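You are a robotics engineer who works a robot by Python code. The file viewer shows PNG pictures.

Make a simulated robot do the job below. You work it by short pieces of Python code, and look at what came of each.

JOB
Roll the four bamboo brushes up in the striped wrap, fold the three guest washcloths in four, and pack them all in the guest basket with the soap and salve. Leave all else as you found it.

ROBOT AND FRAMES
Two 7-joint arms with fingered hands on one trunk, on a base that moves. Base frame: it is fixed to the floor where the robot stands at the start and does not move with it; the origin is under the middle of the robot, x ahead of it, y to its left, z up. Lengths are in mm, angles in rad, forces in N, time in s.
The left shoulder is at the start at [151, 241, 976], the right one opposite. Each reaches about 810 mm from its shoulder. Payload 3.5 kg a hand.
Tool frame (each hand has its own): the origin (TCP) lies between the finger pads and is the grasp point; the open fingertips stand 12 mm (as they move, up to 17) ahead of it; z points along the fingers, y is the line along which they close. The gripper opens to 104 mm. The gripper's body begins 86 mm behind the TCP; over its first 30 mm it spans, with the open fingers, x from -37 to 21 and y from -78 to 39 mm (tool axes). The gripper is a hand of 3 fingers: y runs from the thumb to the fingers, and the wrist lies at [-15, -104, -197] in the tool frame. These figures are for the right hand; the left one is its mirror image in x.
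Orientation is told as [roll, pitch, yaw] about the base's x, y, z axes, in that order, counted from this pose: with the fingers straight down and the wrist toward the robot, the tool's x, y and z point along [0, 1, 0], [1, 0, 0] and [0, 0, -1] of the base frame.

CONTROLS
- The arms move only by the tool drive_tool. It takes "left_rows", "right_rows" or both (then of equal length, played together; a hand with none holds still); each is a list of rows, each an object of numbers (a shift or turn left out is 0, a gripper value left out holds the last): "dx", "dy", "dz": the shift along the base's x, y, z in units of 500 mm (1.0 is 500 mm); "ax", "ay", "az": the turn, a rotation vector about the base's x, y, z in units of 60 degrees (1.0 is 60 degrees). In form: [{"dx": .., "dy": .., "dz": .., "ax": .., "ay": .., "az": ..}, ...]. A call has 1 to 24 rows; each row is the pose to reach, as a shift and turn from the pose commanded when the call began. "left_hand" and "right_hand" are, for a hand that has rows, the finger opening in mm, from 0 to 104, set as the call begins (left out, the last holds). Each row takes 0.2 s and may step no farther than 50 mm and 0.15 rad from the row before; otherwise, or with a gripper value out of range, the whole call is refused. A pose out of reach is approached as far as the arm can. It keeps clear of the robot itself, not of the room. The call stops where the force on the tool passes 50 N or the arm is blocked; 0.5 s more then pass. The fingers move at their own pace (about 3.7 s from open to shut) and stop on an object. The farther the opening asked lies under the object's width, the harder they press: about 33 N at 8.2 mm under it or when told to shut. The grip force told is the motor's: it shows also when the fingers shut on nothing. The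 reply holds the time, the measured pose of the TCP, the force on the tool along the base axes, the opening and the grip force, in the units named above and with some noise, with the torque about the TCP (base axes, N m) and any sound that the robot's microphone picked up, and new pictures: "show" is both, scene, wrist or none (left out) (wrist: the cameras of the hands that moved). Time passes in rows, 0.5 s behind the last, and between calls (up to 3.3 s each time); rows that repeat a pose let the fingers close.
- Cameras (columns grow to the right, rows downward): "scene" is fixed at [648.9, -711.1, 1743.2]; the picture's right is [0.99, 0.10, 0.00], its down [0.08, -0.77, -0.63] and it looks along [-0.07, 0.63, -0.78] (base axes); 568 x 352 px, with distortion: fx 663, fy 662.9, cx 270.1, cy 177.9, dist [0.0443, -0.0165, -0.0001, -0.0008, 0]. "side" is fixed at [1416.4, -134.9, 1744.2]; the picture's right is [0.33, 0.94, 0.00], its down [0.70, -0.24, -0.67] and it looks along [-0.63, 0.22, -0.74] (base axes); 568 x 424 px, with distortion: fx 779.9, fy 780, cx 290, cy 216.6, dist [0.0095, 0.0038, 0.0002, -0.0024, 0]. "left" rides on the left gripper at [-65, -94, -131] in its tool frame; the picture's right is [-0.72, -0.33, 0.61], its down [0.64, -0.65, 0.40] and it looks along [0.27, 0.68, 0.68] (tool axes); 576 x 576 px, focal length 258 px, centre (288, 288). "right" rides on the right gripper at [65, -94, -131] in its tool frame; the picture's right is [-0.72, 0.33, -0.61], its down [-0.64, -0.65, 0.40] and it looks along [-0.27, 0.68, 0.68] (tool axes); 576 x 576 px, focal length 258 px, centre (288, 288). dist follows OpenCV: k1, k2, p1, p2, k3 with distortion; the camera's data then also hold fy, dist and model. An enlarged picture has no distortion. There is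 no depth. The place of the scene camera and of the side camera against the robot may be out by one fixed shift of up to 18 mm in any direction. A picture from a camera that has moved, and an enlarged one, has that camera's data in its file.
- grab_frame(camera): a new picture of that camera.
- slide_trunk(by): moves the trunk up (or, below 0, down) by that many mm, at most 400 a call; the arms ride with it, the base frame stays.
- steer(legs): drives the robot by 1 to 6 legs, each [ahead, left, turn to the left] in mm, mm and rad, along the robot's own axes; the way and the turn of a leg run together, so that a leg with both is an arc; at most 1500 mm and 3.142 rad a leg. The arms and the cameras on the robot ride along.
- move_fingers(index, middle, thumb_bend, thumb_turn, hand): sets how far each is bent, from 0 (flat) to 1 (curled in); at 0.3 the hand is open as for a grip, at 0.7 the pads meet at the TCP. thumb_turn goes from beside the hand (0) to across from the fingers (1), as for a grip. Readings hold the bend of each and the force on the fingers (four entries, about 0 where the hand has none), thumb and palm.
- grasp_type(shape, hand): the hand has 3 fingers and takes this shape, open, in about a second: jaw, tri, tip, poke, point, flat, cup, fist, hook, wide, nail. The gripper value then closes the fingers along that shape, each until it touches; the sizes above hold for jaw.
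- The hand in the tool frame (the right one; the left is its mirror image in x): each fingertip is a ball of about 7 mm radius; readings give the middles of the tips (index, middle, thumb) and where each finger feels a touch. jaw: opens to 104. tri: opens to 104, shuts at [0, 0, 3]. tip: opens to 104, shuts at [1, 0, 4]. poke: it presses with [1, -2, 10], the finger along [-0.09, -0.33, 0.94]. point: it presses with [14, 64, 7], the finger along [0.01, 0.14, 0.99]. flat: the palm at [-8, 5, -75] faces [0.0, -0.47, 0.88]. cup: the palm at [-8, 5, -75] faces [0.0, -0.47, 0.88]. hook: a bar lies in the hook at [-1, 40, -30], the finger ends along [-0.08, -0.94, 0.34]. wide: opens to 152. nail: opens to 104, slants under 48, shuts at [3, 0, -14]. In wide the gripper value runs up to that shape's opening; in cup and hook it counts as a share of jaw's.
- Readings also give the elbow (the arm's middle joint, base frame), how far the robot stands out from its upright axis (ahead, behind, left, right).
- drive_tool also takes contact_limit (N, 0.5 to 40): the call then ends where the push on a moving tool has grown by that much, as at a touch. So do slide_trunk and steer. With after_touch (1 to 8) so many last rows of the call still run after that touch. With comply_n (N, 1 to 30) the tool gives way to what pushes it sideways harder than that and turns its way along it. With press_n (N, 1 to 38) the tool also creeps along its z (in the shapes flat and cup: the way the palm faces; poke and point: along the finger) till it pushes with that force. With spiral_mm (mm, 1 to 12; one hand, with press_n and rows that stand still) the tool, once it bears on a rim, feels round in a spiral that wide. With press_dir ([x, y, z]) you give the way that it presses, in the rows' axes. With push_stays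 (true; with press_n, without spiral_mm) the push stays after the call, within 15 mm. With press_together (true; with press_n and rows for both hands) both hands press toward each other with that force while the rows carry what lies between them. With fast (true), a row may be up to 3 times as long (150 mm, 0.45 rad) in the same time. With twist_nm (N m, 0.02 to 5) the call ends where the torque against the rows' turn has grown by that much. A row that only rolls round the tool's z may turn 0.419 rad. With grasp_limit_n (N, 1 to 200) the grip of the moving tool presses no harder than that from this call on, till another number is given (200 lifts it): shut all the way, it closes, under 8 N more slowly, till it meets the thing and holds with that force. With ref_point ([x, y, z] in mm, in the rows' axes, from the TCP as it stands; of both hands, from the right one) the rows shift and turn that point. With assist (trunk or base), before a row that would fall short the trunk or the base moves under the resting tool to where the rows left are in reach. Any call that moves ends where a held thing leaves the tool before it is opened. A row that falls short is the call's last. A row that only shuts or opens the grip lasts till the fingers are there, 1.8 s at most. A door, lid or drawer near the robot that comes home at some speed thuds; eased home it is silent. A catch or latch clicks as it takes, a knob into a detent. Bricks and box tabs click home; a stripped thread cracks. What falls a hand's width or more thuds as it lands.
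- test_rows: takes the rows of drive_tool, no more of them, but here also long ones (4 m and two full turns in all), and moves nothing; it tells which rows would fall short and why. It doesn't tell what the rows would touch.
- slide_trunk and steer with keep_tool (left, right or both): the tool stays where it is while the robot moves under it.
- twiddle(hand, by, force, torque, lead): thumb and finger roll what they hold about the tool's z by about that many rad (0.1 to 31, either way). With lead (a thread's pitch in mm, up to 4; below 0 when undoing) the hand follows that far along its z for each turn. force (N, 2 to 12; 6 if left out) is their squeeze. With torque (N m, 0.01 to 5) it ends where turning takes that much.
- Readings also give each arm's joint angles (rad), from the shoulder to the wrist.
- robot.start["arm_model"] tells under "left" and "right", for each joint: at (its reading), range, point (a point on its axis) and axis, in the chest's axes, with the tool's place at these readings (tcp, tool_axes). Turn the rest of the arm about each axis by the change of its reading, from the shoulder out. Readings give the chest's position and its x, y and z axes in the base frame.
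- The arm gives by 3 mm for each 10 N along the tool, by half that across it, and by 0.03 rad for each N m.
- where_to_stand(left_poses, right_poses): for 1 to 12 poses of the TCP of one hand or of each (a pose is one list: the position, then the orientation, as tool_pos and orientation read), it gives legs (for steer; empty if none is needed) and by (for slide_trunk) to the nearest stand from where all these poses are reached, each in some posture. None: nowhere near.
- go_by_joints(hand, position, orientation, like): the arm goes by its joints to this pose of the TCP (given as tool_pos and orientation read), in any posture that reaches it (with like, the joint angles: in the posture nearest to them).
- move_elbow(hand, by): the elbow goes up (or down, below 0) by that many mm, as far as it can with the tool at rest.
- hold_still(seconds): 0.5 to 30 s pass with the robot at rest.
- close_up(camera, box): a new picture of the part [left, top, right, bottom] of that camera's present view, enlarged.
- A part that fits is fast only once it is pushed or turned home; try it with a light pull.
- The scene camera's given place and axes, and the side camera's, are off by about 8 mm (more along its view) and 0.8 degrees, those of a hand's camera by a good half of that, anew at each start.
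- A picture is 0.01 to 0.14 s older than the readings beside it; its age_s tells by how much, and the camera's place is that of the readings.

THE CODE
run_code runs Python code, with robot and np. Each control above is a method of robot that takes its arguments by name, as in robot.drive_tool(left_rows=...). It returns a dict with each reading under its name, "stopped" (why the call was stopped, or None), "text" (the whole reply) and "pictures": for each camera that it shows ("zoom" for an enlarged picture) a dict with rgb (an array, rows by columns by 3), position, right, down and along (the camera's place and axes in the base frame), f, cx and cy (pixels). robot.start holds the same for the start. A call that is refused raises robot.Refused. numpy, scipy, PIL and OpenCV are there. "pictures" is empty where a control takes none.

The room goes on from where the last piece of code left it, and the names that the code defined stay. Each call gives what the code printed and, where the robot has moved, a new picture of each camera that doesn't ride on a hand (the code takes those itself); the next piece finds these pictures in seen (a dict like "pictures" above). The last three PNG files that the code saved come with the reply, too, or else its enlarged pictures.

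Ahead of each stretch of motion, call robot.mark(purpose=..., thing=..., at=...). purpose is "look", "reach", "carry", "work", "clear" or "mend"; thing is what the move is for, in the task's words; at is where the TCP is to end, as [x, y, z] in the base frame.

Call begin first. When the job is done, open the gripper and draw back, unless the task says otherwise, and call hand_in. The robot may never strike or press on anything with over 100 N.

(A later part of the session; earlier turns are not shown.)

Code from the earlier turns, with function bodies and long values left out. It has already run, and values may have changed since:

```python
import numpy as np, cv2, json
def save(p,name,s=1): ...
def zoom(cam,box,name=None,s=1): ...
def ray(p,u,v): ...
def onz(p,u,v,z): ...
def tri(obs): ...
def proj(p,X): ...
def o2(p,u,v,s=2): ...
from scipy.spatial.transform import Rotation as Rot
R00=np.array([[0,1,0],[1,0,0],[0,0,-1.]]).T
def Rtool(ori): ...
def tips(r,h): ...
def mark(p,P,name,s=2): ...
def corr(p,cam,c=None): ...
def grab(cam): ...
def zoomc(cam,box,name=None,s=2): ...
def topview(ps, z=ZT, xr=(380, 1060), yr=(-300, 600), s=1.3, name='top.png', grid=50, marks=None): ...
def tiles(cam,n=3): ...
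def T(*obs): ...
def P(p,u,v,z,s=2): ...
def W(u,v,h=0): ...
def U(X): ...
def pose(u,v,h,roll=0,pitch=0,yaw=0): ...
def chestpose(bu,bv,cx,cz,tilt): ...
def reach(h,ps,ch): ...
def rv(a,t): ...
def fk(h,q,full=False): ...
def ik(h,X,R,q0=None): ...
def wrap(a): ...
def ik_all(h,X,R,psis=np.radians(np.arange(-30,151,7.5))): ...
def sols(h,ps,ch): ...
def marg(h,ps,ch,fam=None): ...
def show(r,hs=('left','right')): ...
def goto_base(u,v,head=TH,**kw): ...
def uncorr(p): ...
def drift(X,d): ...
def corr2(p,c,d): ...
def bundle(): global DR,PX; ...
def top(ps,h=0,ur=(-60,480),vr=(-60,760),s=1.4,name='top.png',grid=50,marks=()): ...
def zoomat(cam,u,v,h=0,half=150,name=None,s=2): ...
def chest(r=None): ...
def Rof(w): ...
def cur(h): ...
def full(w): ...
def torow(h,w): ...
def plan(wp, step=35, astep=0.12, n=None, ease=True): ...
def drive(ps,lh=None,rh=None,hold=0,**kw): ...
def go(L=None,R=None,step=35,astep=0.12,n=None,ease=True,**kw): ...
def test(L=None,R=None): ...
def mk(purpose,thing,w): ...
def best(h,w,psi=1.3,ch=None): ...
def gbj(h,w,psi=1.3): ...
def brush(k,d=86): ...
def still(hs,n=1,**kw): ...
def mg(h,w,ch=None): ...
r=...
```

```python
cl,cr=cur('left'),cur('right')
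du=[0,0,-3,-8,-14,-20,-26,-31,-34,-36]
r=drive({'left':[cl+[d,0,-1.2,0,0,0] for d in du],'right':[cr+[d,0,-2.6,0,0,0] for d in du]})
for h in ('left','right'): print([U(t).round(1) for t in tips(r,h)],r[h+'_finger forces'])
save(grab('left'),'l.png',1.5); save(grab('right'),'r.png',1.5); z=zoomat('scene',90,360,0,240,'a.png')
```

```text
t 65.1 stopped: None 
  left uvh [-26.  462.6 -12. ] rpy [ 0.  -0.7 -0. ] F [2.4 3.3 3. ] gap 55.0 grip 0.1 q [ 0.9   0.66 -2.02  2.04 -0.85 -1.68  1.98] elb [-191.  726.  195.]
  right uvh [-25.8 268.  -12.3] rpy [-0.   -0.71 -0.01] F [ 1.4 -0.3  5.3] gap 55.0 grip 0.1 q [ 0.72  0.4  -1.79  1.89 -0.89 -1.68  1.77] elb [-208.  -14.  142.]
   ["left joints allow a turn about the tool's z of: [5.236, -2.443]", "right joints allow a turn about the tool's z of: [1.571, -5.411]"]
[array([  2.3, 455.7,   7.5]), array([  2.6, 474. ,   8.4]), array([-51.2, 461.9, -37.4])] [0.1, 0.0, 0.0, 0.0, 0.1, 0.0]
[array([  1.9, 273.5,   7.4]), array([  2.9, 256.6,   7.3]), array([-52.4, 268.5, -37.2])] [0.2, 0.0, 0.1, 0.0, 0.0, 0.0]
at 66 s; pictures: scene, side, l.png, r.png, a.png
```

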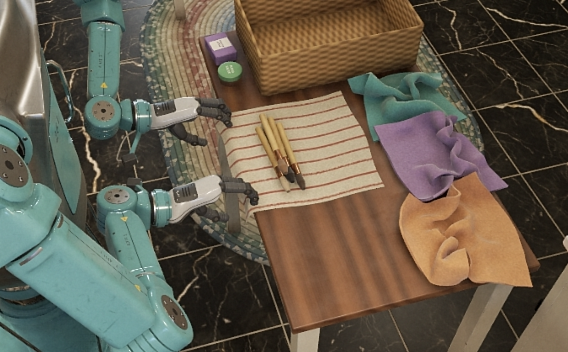

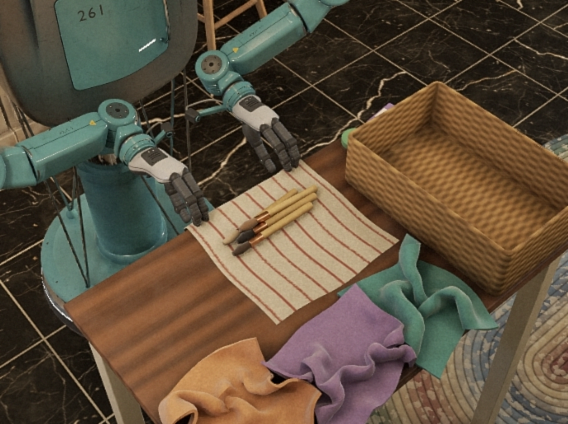

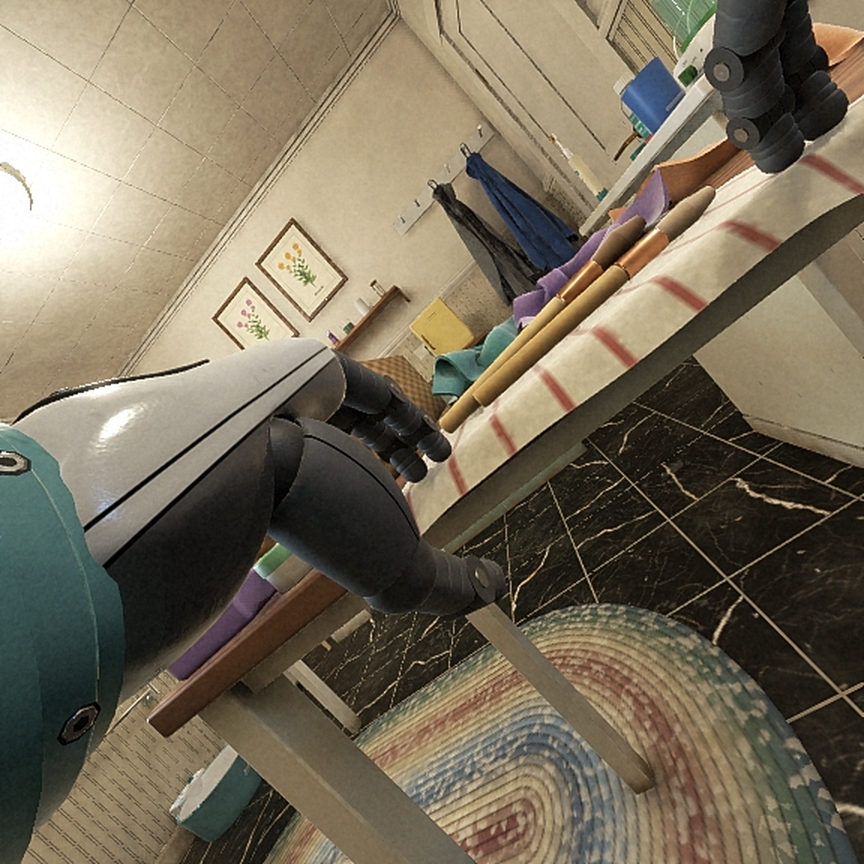

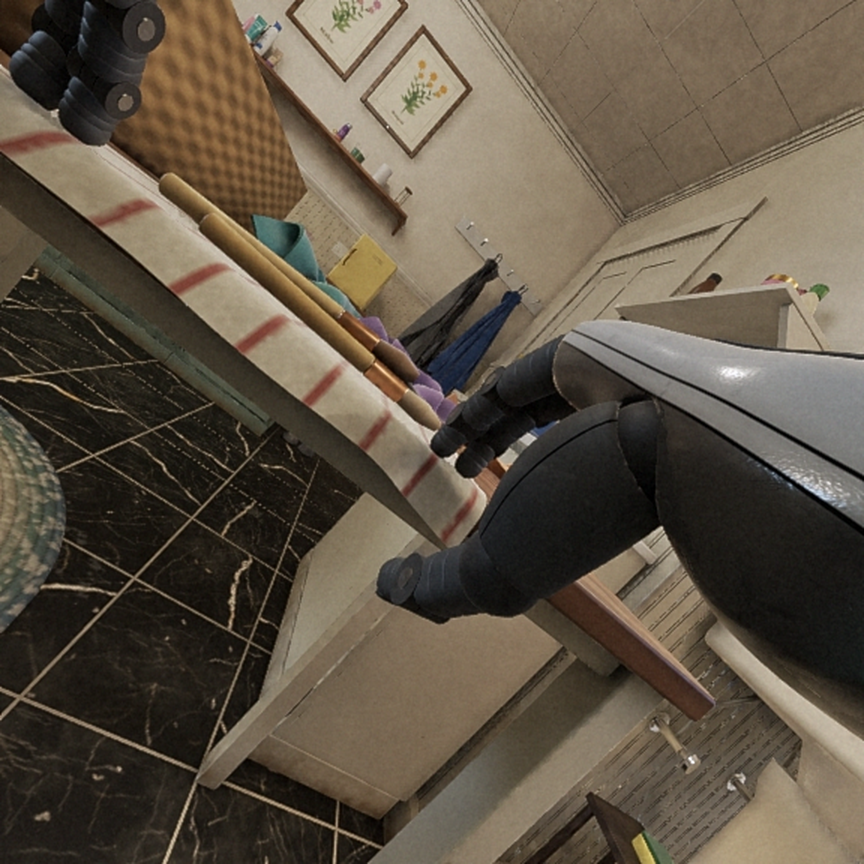

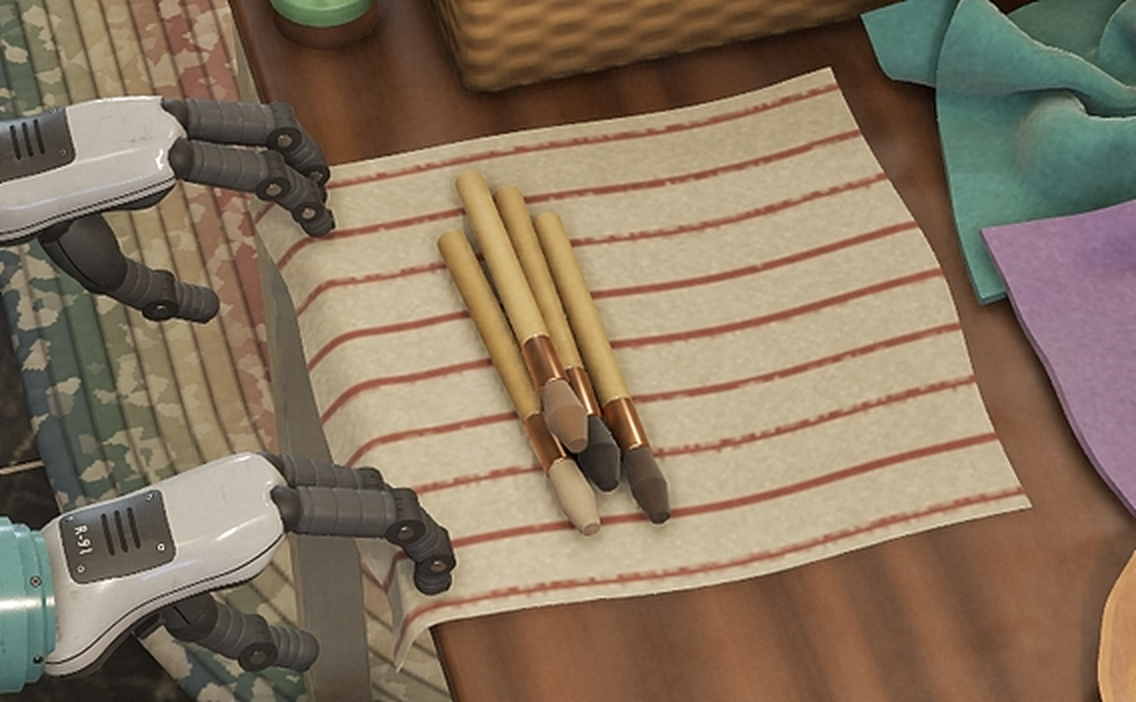

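```python
Lp=grab('left'); Rp=grab('right')
def TU(*obs):
    X,e=tri([o2(*o) for o in obs]); return U(X).round(1),e
for a,b in [((462,494),(0,150)),((513,453),(93,222)),((570,411),(172,290)),((633,365),(240,352)),((705,308),(305,404)),((778,249),(361,450))]:
    print(TU((Lp,*a,1.5),(Rp,*b,1.5)))
print('corner R',TU((z,398,670),(Rp,443,549,1.5)))
print('stripe2',TU((z,388,594),(Rp,405,494,1.5)))
zs=zoomat('side',110,360,0,220)
_=top([z],h=1.5,ur=(-40,330),vr=(180,560),s=2.5,name='a.png')
```

```text
(array([-20.3, 455.6, -14.2]), [1.1, 1.1])
(array([-21.4, 425.3, -13.5]), [0.6, 0.6])
(array([-20.5, 395.9, -14.8]), [0.4, 0.4])
(array([-19.6, 366.3, -16.7]), [0.6, 0.6])
(array([-22.5, 335.9, -15.9]), [0.4, 0.4])
(array([-21.3, 306.8, -16.3]), [0.6, 0.6])
corner R (array([-15.3, 243.7, -30.7]), [0.4, 0.4])
stripe2 (array([-11.3, 275.5, -22.4]), [0.4, 0.4])
at 66 s; pictures: a.png
```

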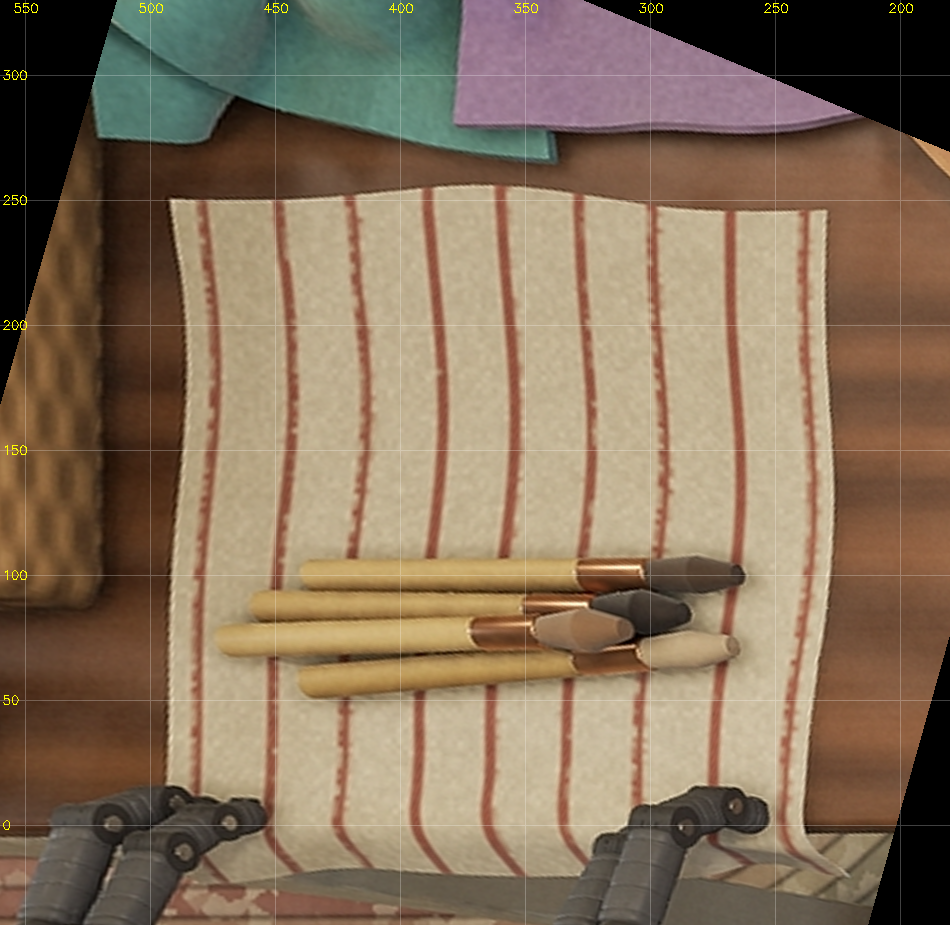

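```python
def tcp_for(pt,tooloff,rpy):
    # TCP pose (table frame) that puts the tool-frame point tooloff at pt
    Rt=Rot.from_euler('xyz',rpy).as_matrix()@R00
    return np.r_[np.array(pt,float)-Rt@np.array(tooloff,float),rpy]
def thumb_at(u,v,h,gap,rpy): return tcp_for((u,v,h),(0,-(gap/2+8),2.7),rpy)
ry=(0,-.7,0)
mk('reach','striped wrap',(-8,268,10))
r=go(L=[cur('left')+[3,0,3.5,0,0,0],thumb_at(-14,462.5,-33,55,ry)],R=[cur('right')+[3,0,3.5,0,0,0],thumb_at(-14,268,-33,55,ry)],step=[3,10])
save(grab('right'),'r.png',1.5)
Lp=grab('left'); save(Lp,'l.png',1.5); z=zoomat('scene',0,330,0,170,'a.png')
```

```text
t 67.4 stopped: None 
  left uvh [ 11.2 462.8 -10.2] rpy [-0.  -0.7 -0. ] F [ 0.1  2.5 -2. ] gap 54.1 grip 0.1 q [ 0.96  0.66 -1.98  1.99 -0.77 -1.6   1.99] elb [-178.  724.  206.]
  right uvh [ 11.6 267.3 -10. ] rpy [ 0.   -0.69 -0.  ] F [-0.3 -0.6  0.9] gap 55.4 grip 0.0 q [ 0.77  0.42 -1.72  1.85 -0.81 -1.58  1.77] elb [-195.  -17.  152.]
   ["left joints allow a turn about the tool's z of: [2.094, -2.443]", "right joints allow a turn about the tool's z of: [1.745, -2.269]"]
at 67 s; pictures: scene, side, r.png, l.png, a.png
```

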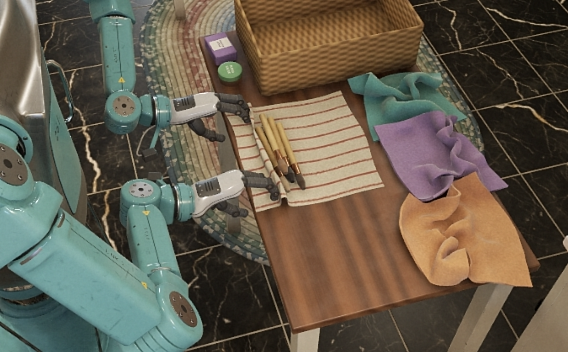

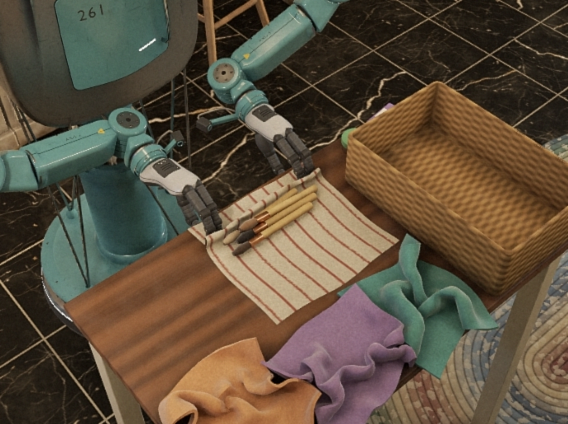

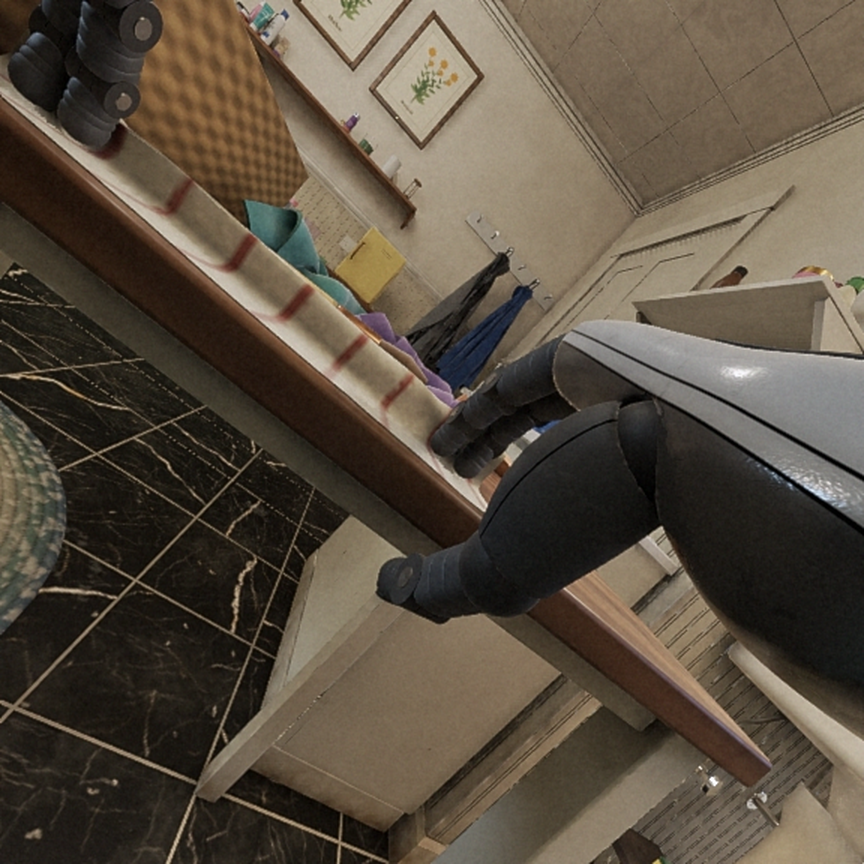

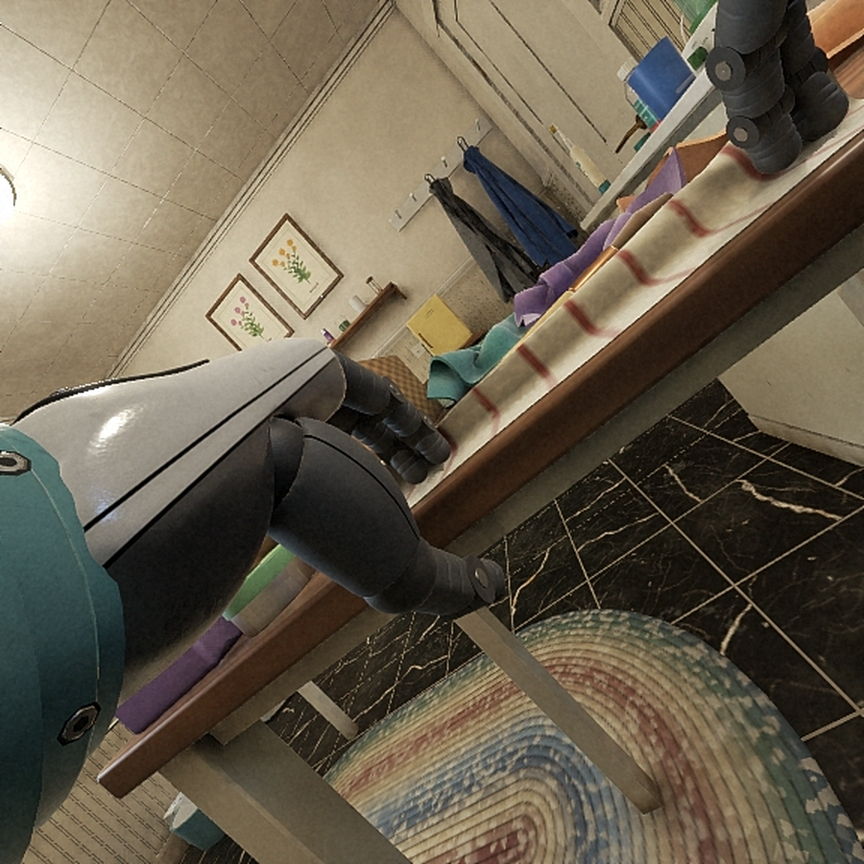

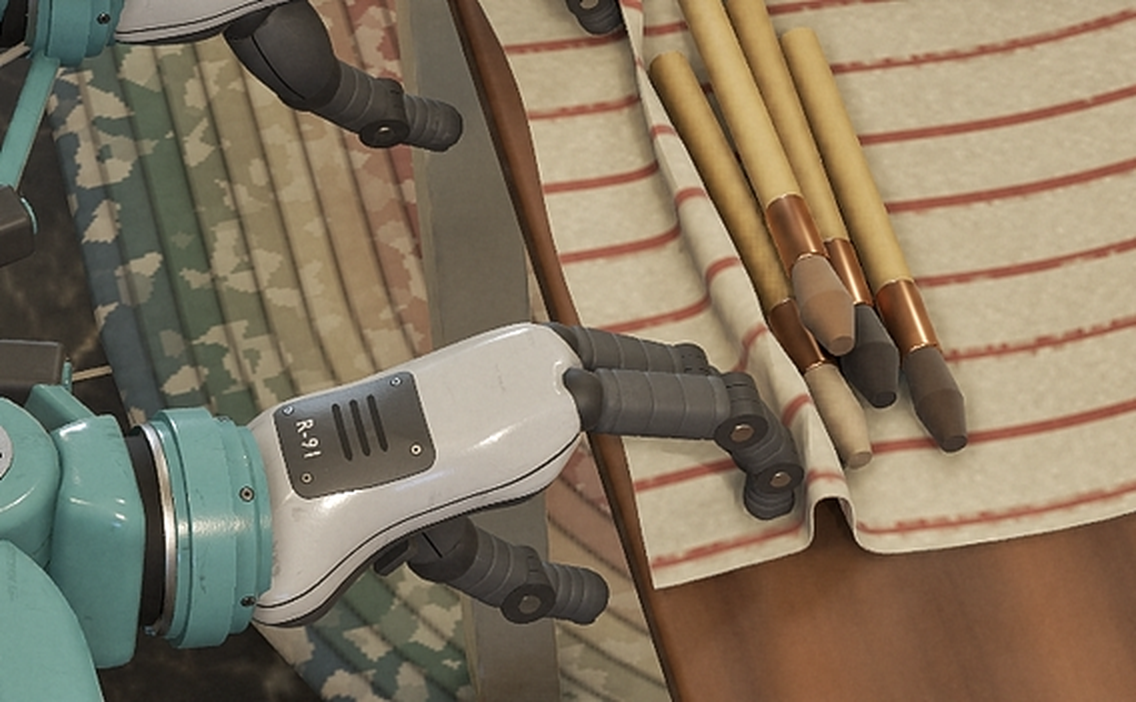

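```python
def fing_at(u,v,h,gap,rpy): return tcp_for((u,v,h),(0,(gap/2+7.3),4.0),rpy)
mk('mend','striped wrap',(-22,268,-15))
us=[40,37,31,24,17,11,6,3]; ps_=np.linspace(-.7,-.9,8)
Lr=[fing_at(u_-.5,462.5,7.0,55,(0,p,0)) for u_,p in zip(us,ps_)]; Rr=[fing_at(u_,268,6.8,55,(0,p,0)) for u_,p in zip(us,ps_)]
ry=(0,-.9,0)
Lr+=[fing_at(2.5,462.5,13,55,ry),fing_at(3,462.5,20,55,ry)]; Rr+=[fing_at(3,268,13,55,ry),fing_at(3.5,268,20,55,ry)]
test(L=Lr+[thumb_at(-14,462.5,-35,55,ry),thumb_at(-14,462.5,4,0,ry)],R=Rr+[thumb_at(-14,268,-35,55,ry),thumb_at(-14,268,4,0,ry)])
r=drive({'left':Lr,'right':Rr})
for h in ('left','right'): print([U(t).round(1) for t in tips(r,h)])
Rp=grab('right'); save(Rp,'r.png',1.5); Lp=grab('left'); save(Lp,'l.png',1.5); z=zoomat('scene',0,330,0,170,'a.png')
```

```text
every row is in reach
left fingertips at the last pose, as now bent (base frame): [[469.0, 194.0, 781.0], [462.0, 210.0, 781.0], [425.0, 183.0, 726.0]]
right fingertips at the last pose, as now bent (base frame): [[535.0, 25.0, 781.0], [541.0, 9.0, 780.0], [496.0, 3.0, 726.0]]
t 69.9 stopped: None 
  left uvh [-22.1 462.8  -5.8] rpy [-0.   -0.9   0.01] F [ 0.9  3.2 -3.1] gap 55.0 grip 0.0 q [ 0.81  0.63 -1.99  1.91 -1.08 -1.73  2.02] elb [-207.  716.  176.]
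  right uvh [-22.  268.3  -5.4] rpy [-0.  -0.9  0. ] F [ 0.2 -0.7 -0.1] gap 55.4 grip 0.1 q [ 0.69  0.38 -1.83  1.77 -1.09 -1.7   1.85] elb [-214.   -7.  136.]
   ["left joints allow a turn about the tool's z of: [4.887, -2.443]", "right joints allow a turn about the tool's z of: [1.92, -5.061]"]
[array([  2.7, 457.1,  18.8]), array([  2.5, 474.3,  18.9]), array([-41.9, 461.9, -35.5])]
[array([  2.5, 275.1,  19.3]), array([  2.4, 257.4,  18.9]), array([-43.5, 268.6, -34.8])]
at 70 s; pictures: scene, side, r.png, l.png, a.png
```

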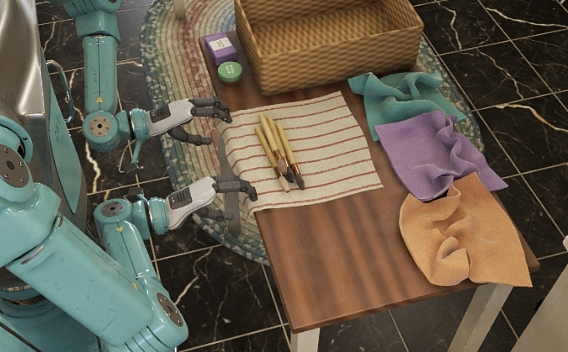

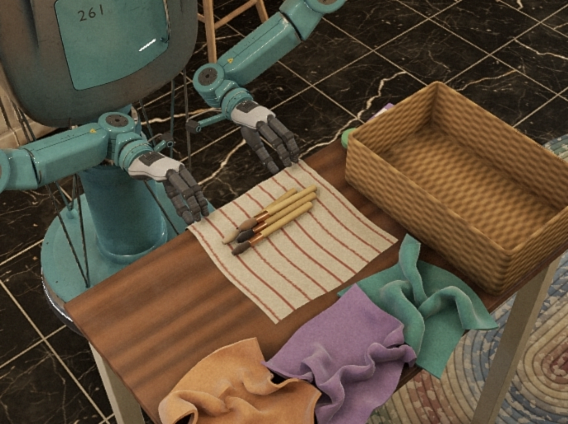

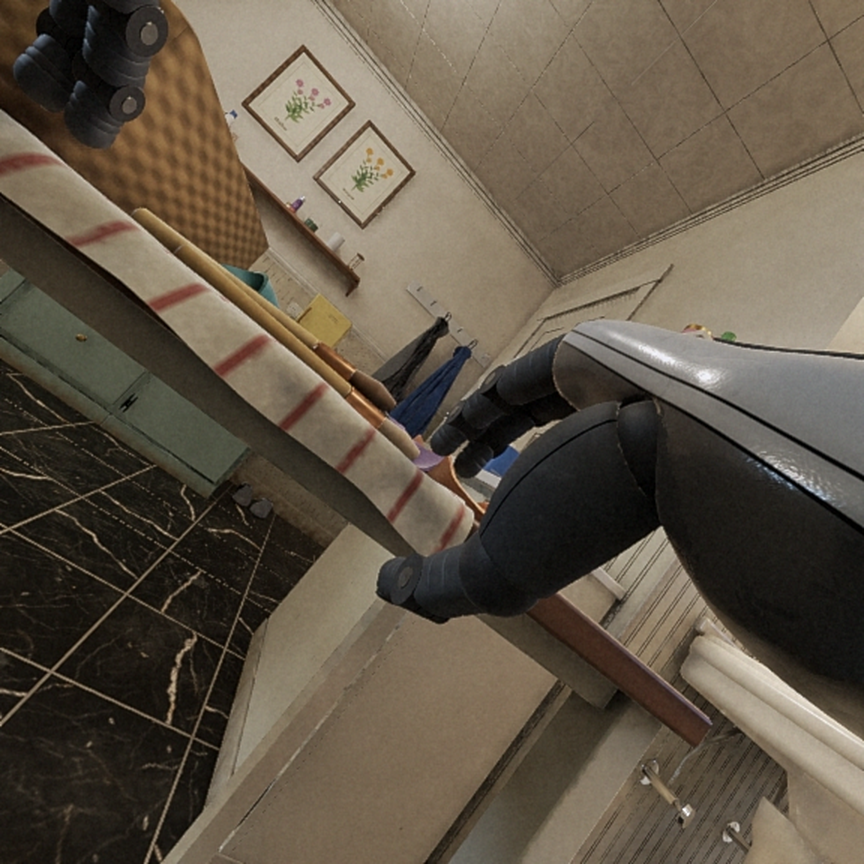

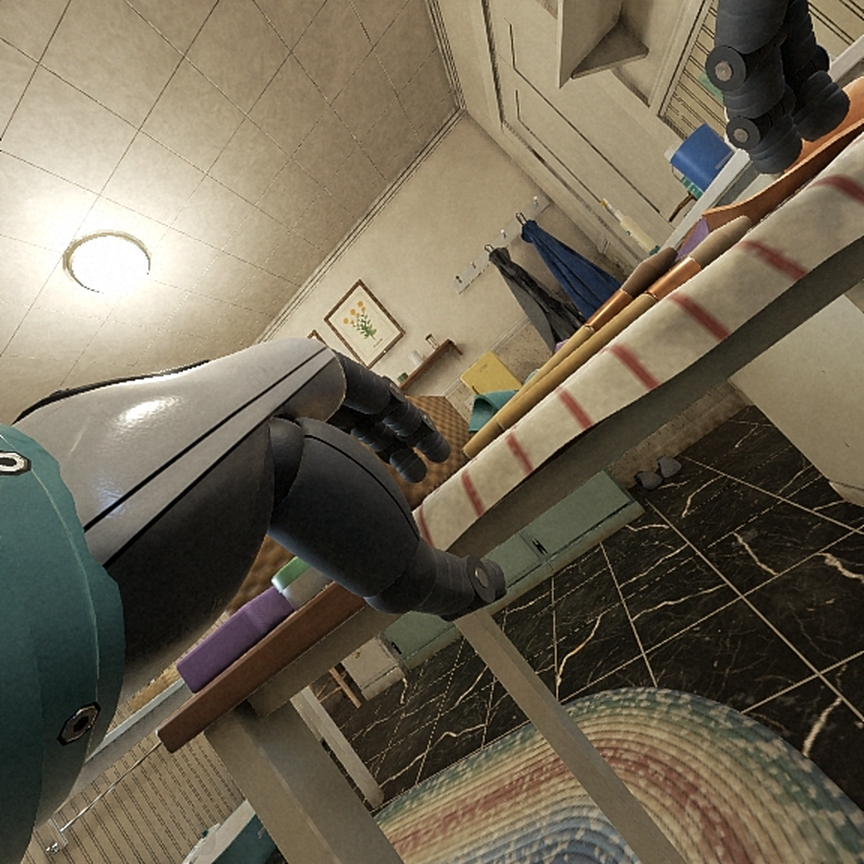

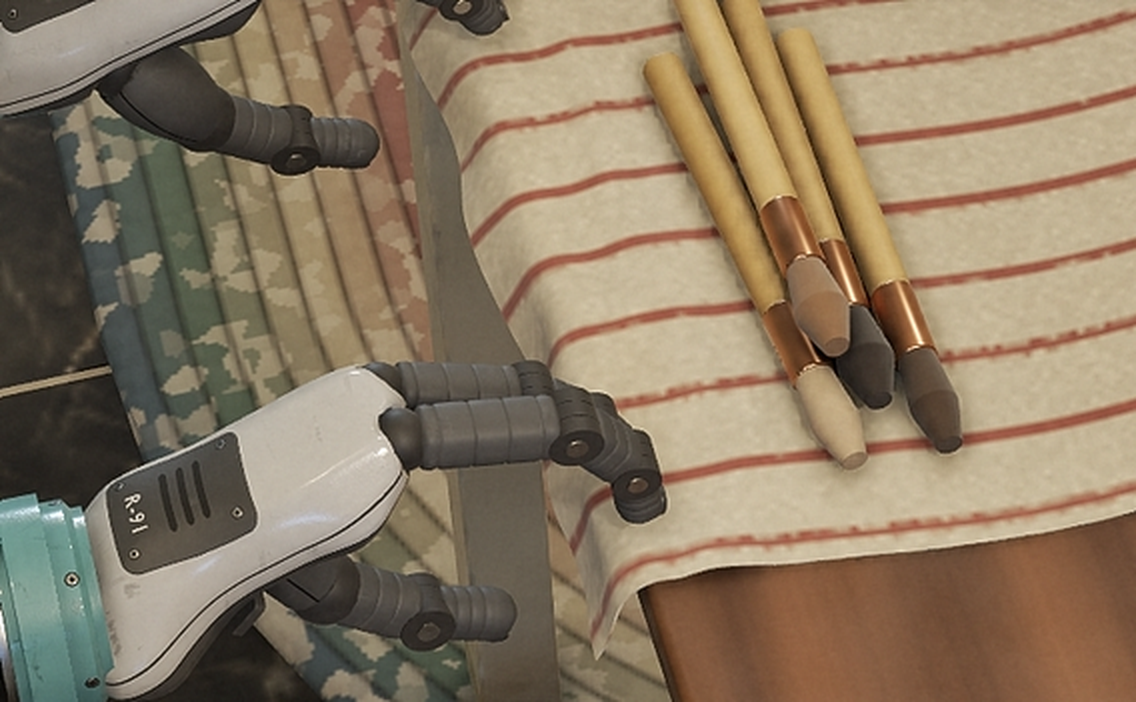

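```python
print('corner R',TU((z,597,659),(Rp,428,560,1.5)))
print('stripe2',TU((z,574,553),(Rp,390,520,1.5)))
print('stripe3',TU((Lp,800,278,1.5),(Rp,340,472,1.5)))
print('stripe7',TU((Lp,528,471,1.5),(Rp,70,242,1.5)))
print('stripe8',TU((Lp,480,514,1.5),(z,437,108)))
zl=zoomat('scene',-10,470,-10,80,'a.png')
```

```text
corner R (array([-13.5, 245.9, -31.7]), [4.1, 4.1])
stripe2 (array([-13.7, 276.3, -25.5]), [0.1, 0.1])
stripe3 (array([-11.8, 307. , -21.9]), [0.6, 0.6])
stripe7 (array([-19.5, 425.4, -16.1]), [0.8, 0.8])
stripe8 (array([-15.1, 455.4, -17.9]), [0.1, 0.1])
at 70 s; pictures: a.png
```

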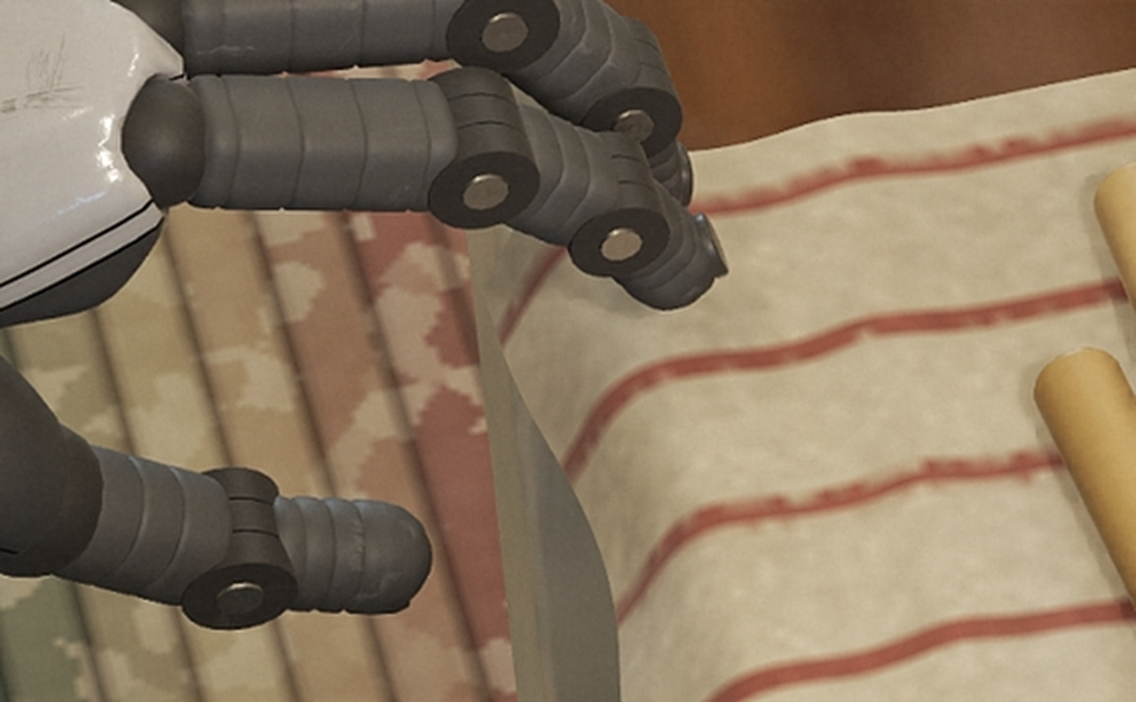

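```python
mk('reach','striped wrap',(-8,268,10))
Lr=[thumb_at(u_,462.5,h_,55,ry) for u_,h_ in [(-33,-36),(-20,-35),(-11,-33),(-12,-26),(-16,-19),(-19,-11),(-19,-4),(-14,3)]]
Rr=[thumb_at(u_,268,h_,55,ry) for u_,h_ in [(-33,-38),(-18,-39),(-7,-38.5),(-9,-32),(-15,-25),(-20,-16),(-21,-6),(-14,3)]]
r=drive({'left':Lr,'right':Rr})
for h in ('left','right'): print([U(t).round(1) for t in tips(r,h)])
Rp=grab('right'); save(Rp,'r.png',1.5); Lp=grab('left'); save(Lp,'l.png',1.5); z=zoomat('scene',0,350,0,190,'a.png')
```

```text
t 72.0 stopped: None 
  left uvh [  5.7 462.6  32.9] rpy [-0.   -0.9   0.01] F [ 0.8  3.2 -3.3] gap 55.0 grip 0.0 q [ 0.89  0.68 -1.94  2.02 -1.01 -1.69  1.94] elb [-193.  728.  196.]
  right uvh [  5.9 268.1  32.8] rpy [-0.   -0.91  0.01] F [ 0.3 -0.9  0.2] gap 55.7 grip 0.0 q [ 0.77  0.41 -1.78  1.88 -1.03 -1.68  1.76] elb [-195.  -16.  150.]
   ["left joints allow a turn about the tool's z of: [5.061, -2.443]", "right joints allow a turn about the tool's z of: [1.745, -5.236]"]
[array([ 30.4, 456.9,  57.4]), array([ 30.3, 474.1,  57.6]), array([-14.2, 461.8,   3.2])]
[array([ 30.3, 274.9,  57.7]), array([ 30.9, 256.5,  57.8]), array([-15.3, 268.3,   3.2])]
at 72 s; pictures: scene, side, r.png, l.png, a.png
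```

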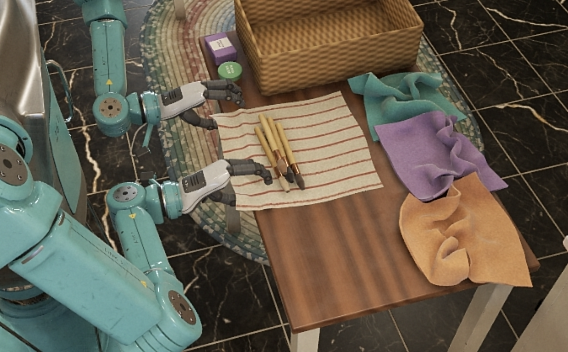

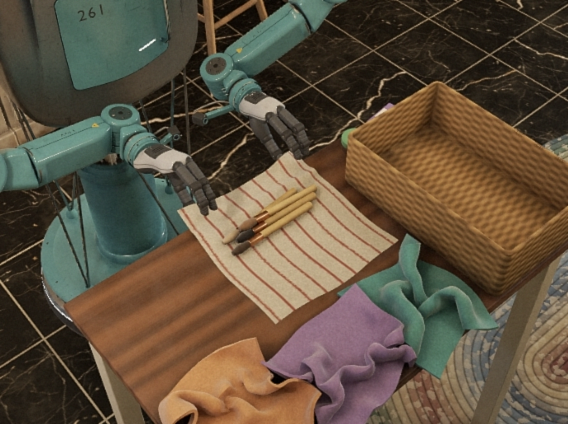

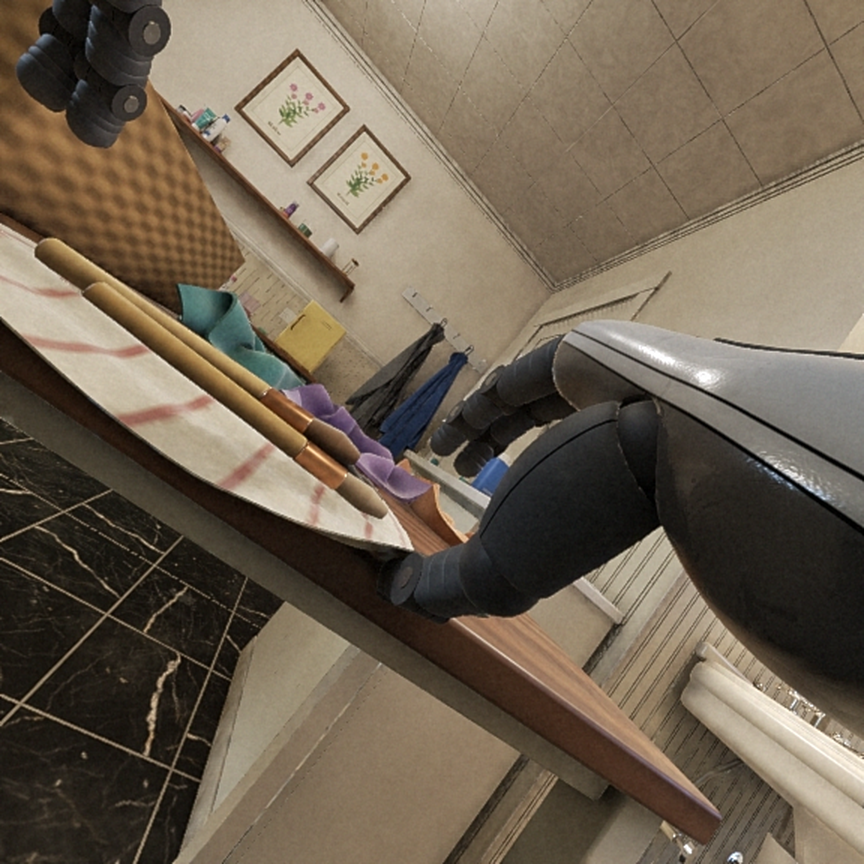

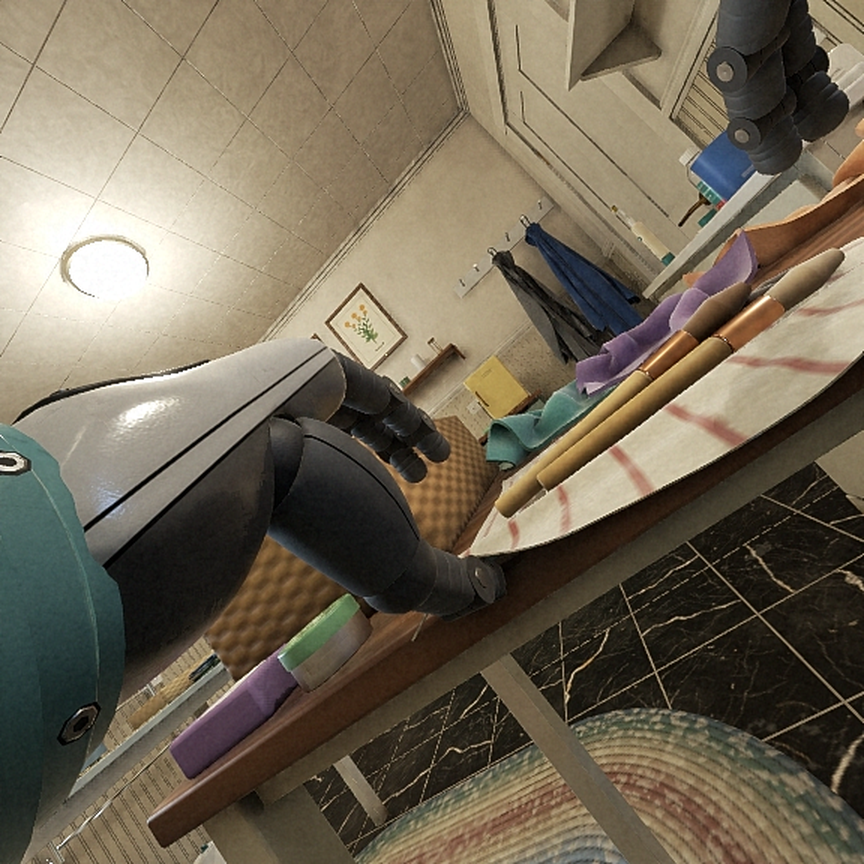

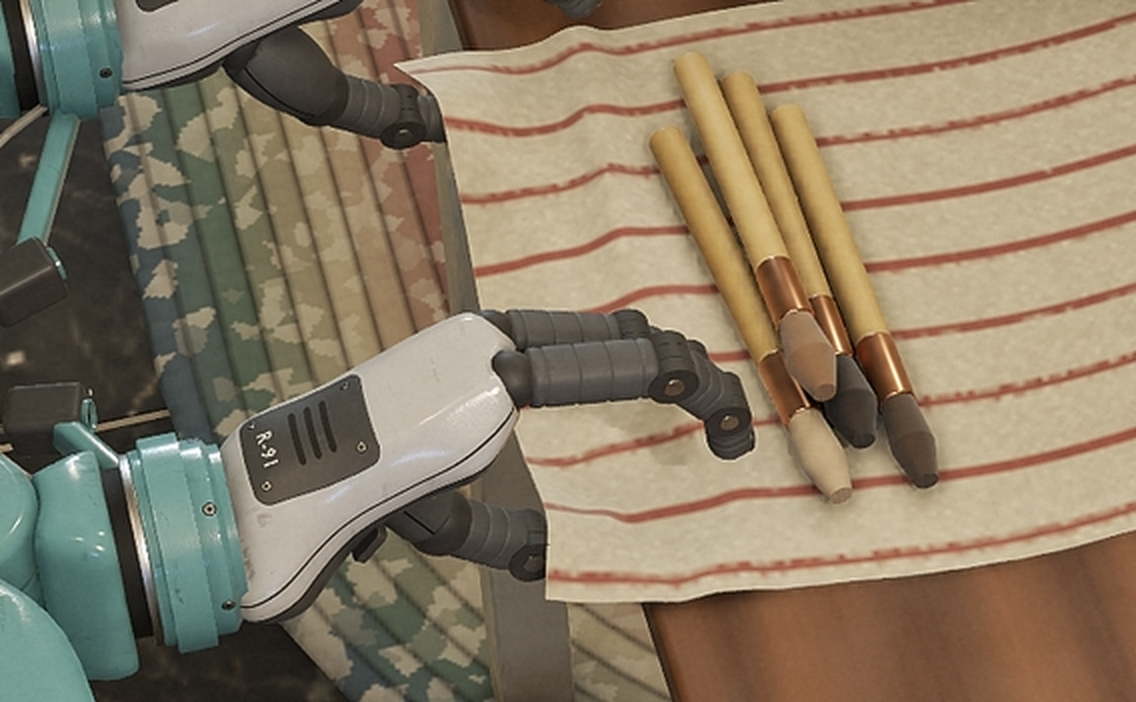

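```python
gs=[55,51,45.5,40,34.5,29,23.5,18,12.5,7,3,2,2]
Lr=[thumb_at(-13.5,462.5,4.5,g,ry) for g in gs]; Rr=[thumb_at(-14,268,4.5,g,ry) for g in gs]
r=drive({'left':Lr,'right':Rr},lh=0,rh=0,grasp_limit_n=20)
for h in ('left','right'): print([U(t).round(1) for t in tips(r,h)],r[h+'_finger forces'],r[h+'_fingertips'])
Rp=grab('right'); save(Rp,'r.png',1.5); Lp=grab('left'); save(Lp,'l.png',1.5); z=zoomat('scene',0,350,0,190,'a.png')
```

```text
t 75.1 stopped: None 
  left uvh [ -9.4 462.1  13.1] rpy [-0.01 -0.91 -0.  ] F [ 0.8  3.7 -2.8] gap 0.0 grip 20.0 q [ 0.84  0.66 -1.96  1.96 -1.07 -1.7   1.98] elb [-203.  724.  185.]
  right uvh [ -9.9 268.6  12.5] rpy [ 0.  -0.9  0. ] F [ 0.6 -0.3  0.7] gap 0.0 grip 20.0 q [ 0.73  0.39 -1.82  1.83 -1.06 -1.7   1.81] elb [-205.  -11.  143.]
   ["left joints allow a turn about the tool's z of: [4.887, -2.443]", "right joints allow a turn about the tool's z of: [1.92, -5.061]"]
[array([ -4.7, 455.1,  13.3]), array([ -3.4, 471.9,  12.9]), array([ -9.5, 463.3,   6.8])] [0.0, 0.1, 0.1, 0.0, 0.1, 0.0] [[-7.0, 3.1, 3.7], [9.8, 3.5, 4.8], [1.2, -5.0, 3.8]]
[array([ -5.6, 274.5,  10.7]), array([ -6.6, 259.5,  11.3]), array([-11.8, 267.1,   3.3])] [0.0, 0.1, 0.0, 0.0, 0.0, 0.0] [[5.9, 1.3, 4.5], [-9.1, 1.1, 3.3], [-1.5, -8.4, 4.2]]
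at 76 s; pictures: scene, side, r.png, l.png, a.png
```

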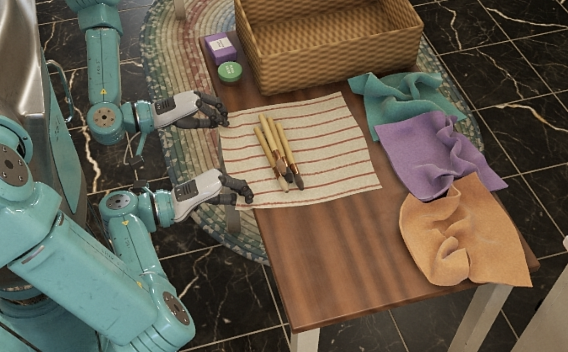

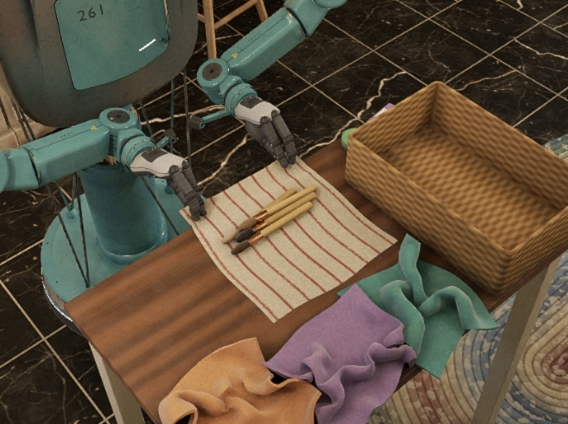

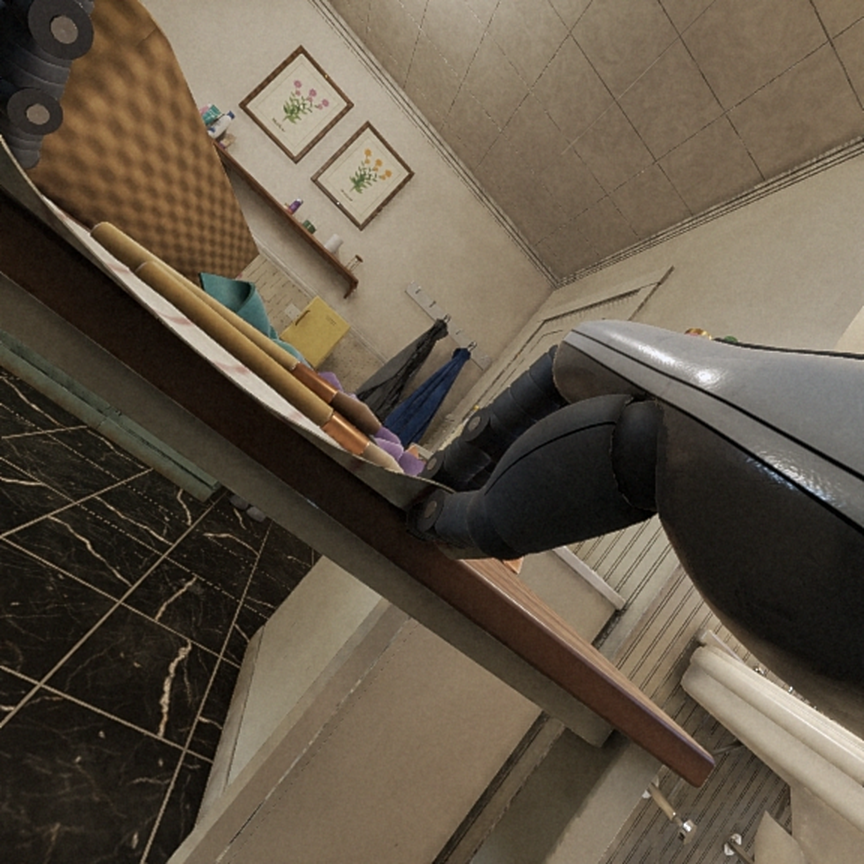

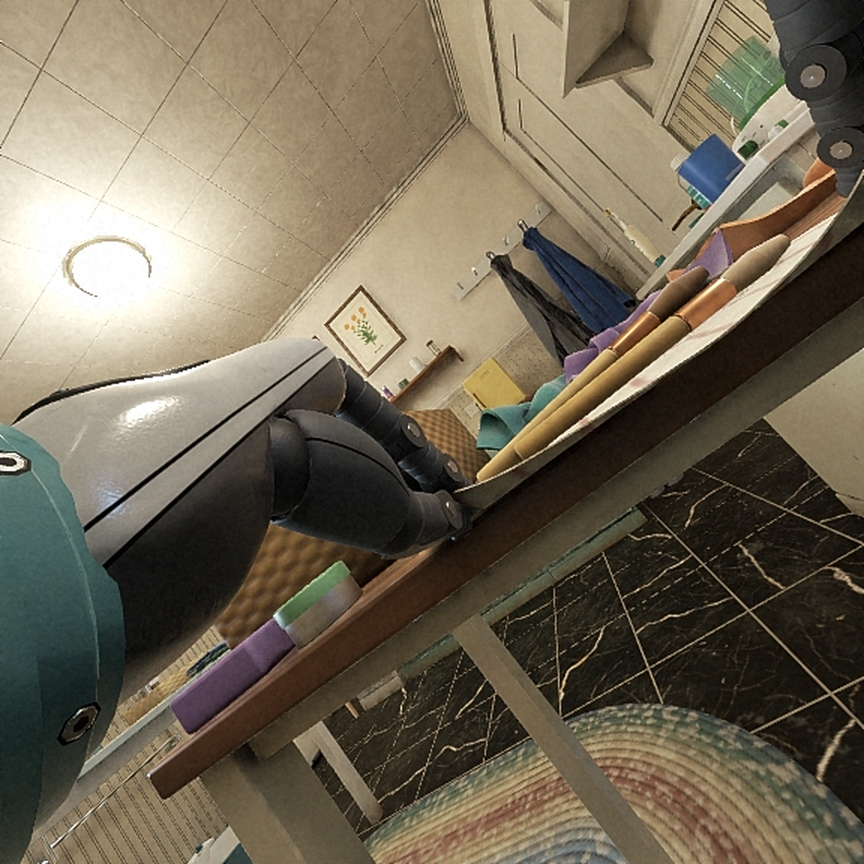

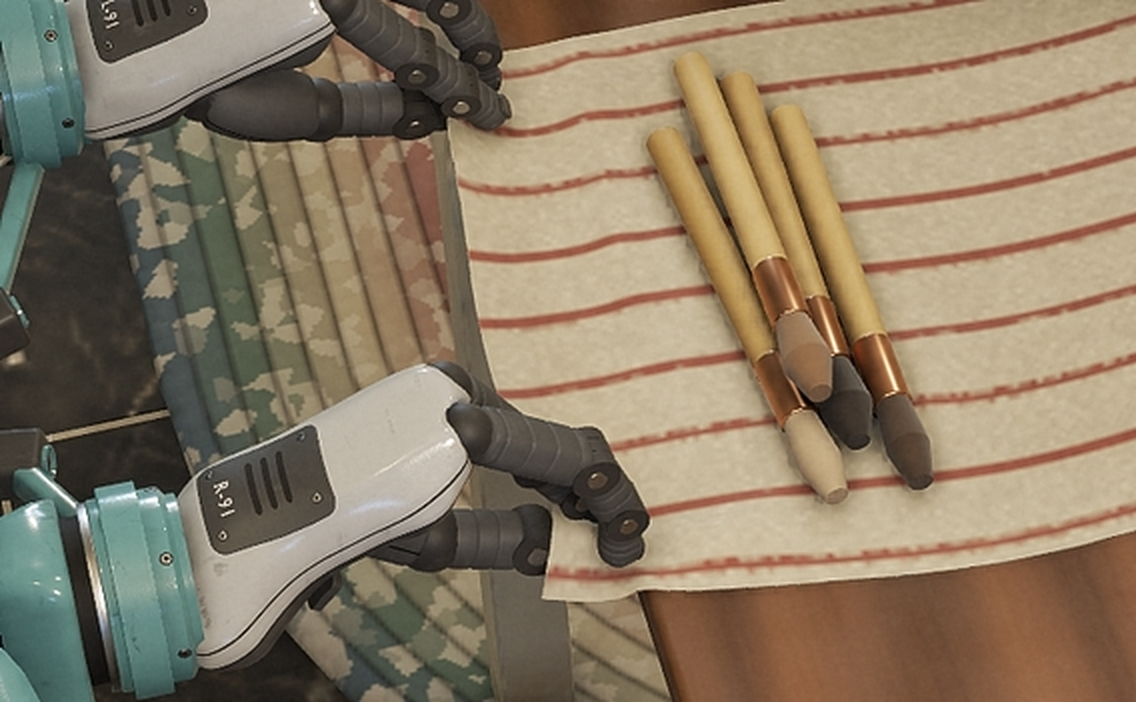

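```python
def pin(u,v,h,pitch=0,yaw=0,roll=0): return tcp_for((u,v,h),(0,-2,4),(roll,pitch,yaw))
Lw=[pin(3,463,31,-.65),pin(23,464,51,-.35),pin(49,464,58,-.02),pin(73,464,52,.3),pin(88,464,42,.5),pin(98,464,33,.6)]
Rw=[pin(4,267.5,35,-.65),pin(27,266.5,59,-.35),pin(57,266,67,-.02),pin(85,266,60,.3),pin(100,266,47,.5),pin(107,266,34,.6)]
mk('work','striped wrap',Rw[-1])
r=go(L=Lw,R=Rw,step=12,astep=.1)
Rp=grab('right'); save(Rp,'r.png',1.5); z=zoomat('scene',80,340,15,150,'a.png'); zs=zoomat('side',100,362,10,160,'b.png')
```

```text
t 80.3 stopped: None 
  left uvh [101.7 463.6  35.8] rpy [-0.    0.61 -0.  ] F [-0.  -2.2  0.8] gap 0.0 grip 19.6 q [ 1.41  0.44 -1.46  1.26  1.26 -1.41  0.82] elb [-79. 661. 301.]
  right uvh [110.7 266.1  37. ] rpy [-0.01  0.6  -0.  ] F [ 0.   1.5 -0.9] gap 0.0 grip 19.8 q [ 1.23  0.09 -1.04  1.03  0.85 -1.62  0.76] elb [-80.  75. 255.]
   ["left joints allow a turn about the tool's z of: [1.222, -1.222]", "right joints allow a turn about the tool's z of: [0.698, -1.047]"]
at 80 s; pictures: scene, side, r.png, a.png, b.png
```

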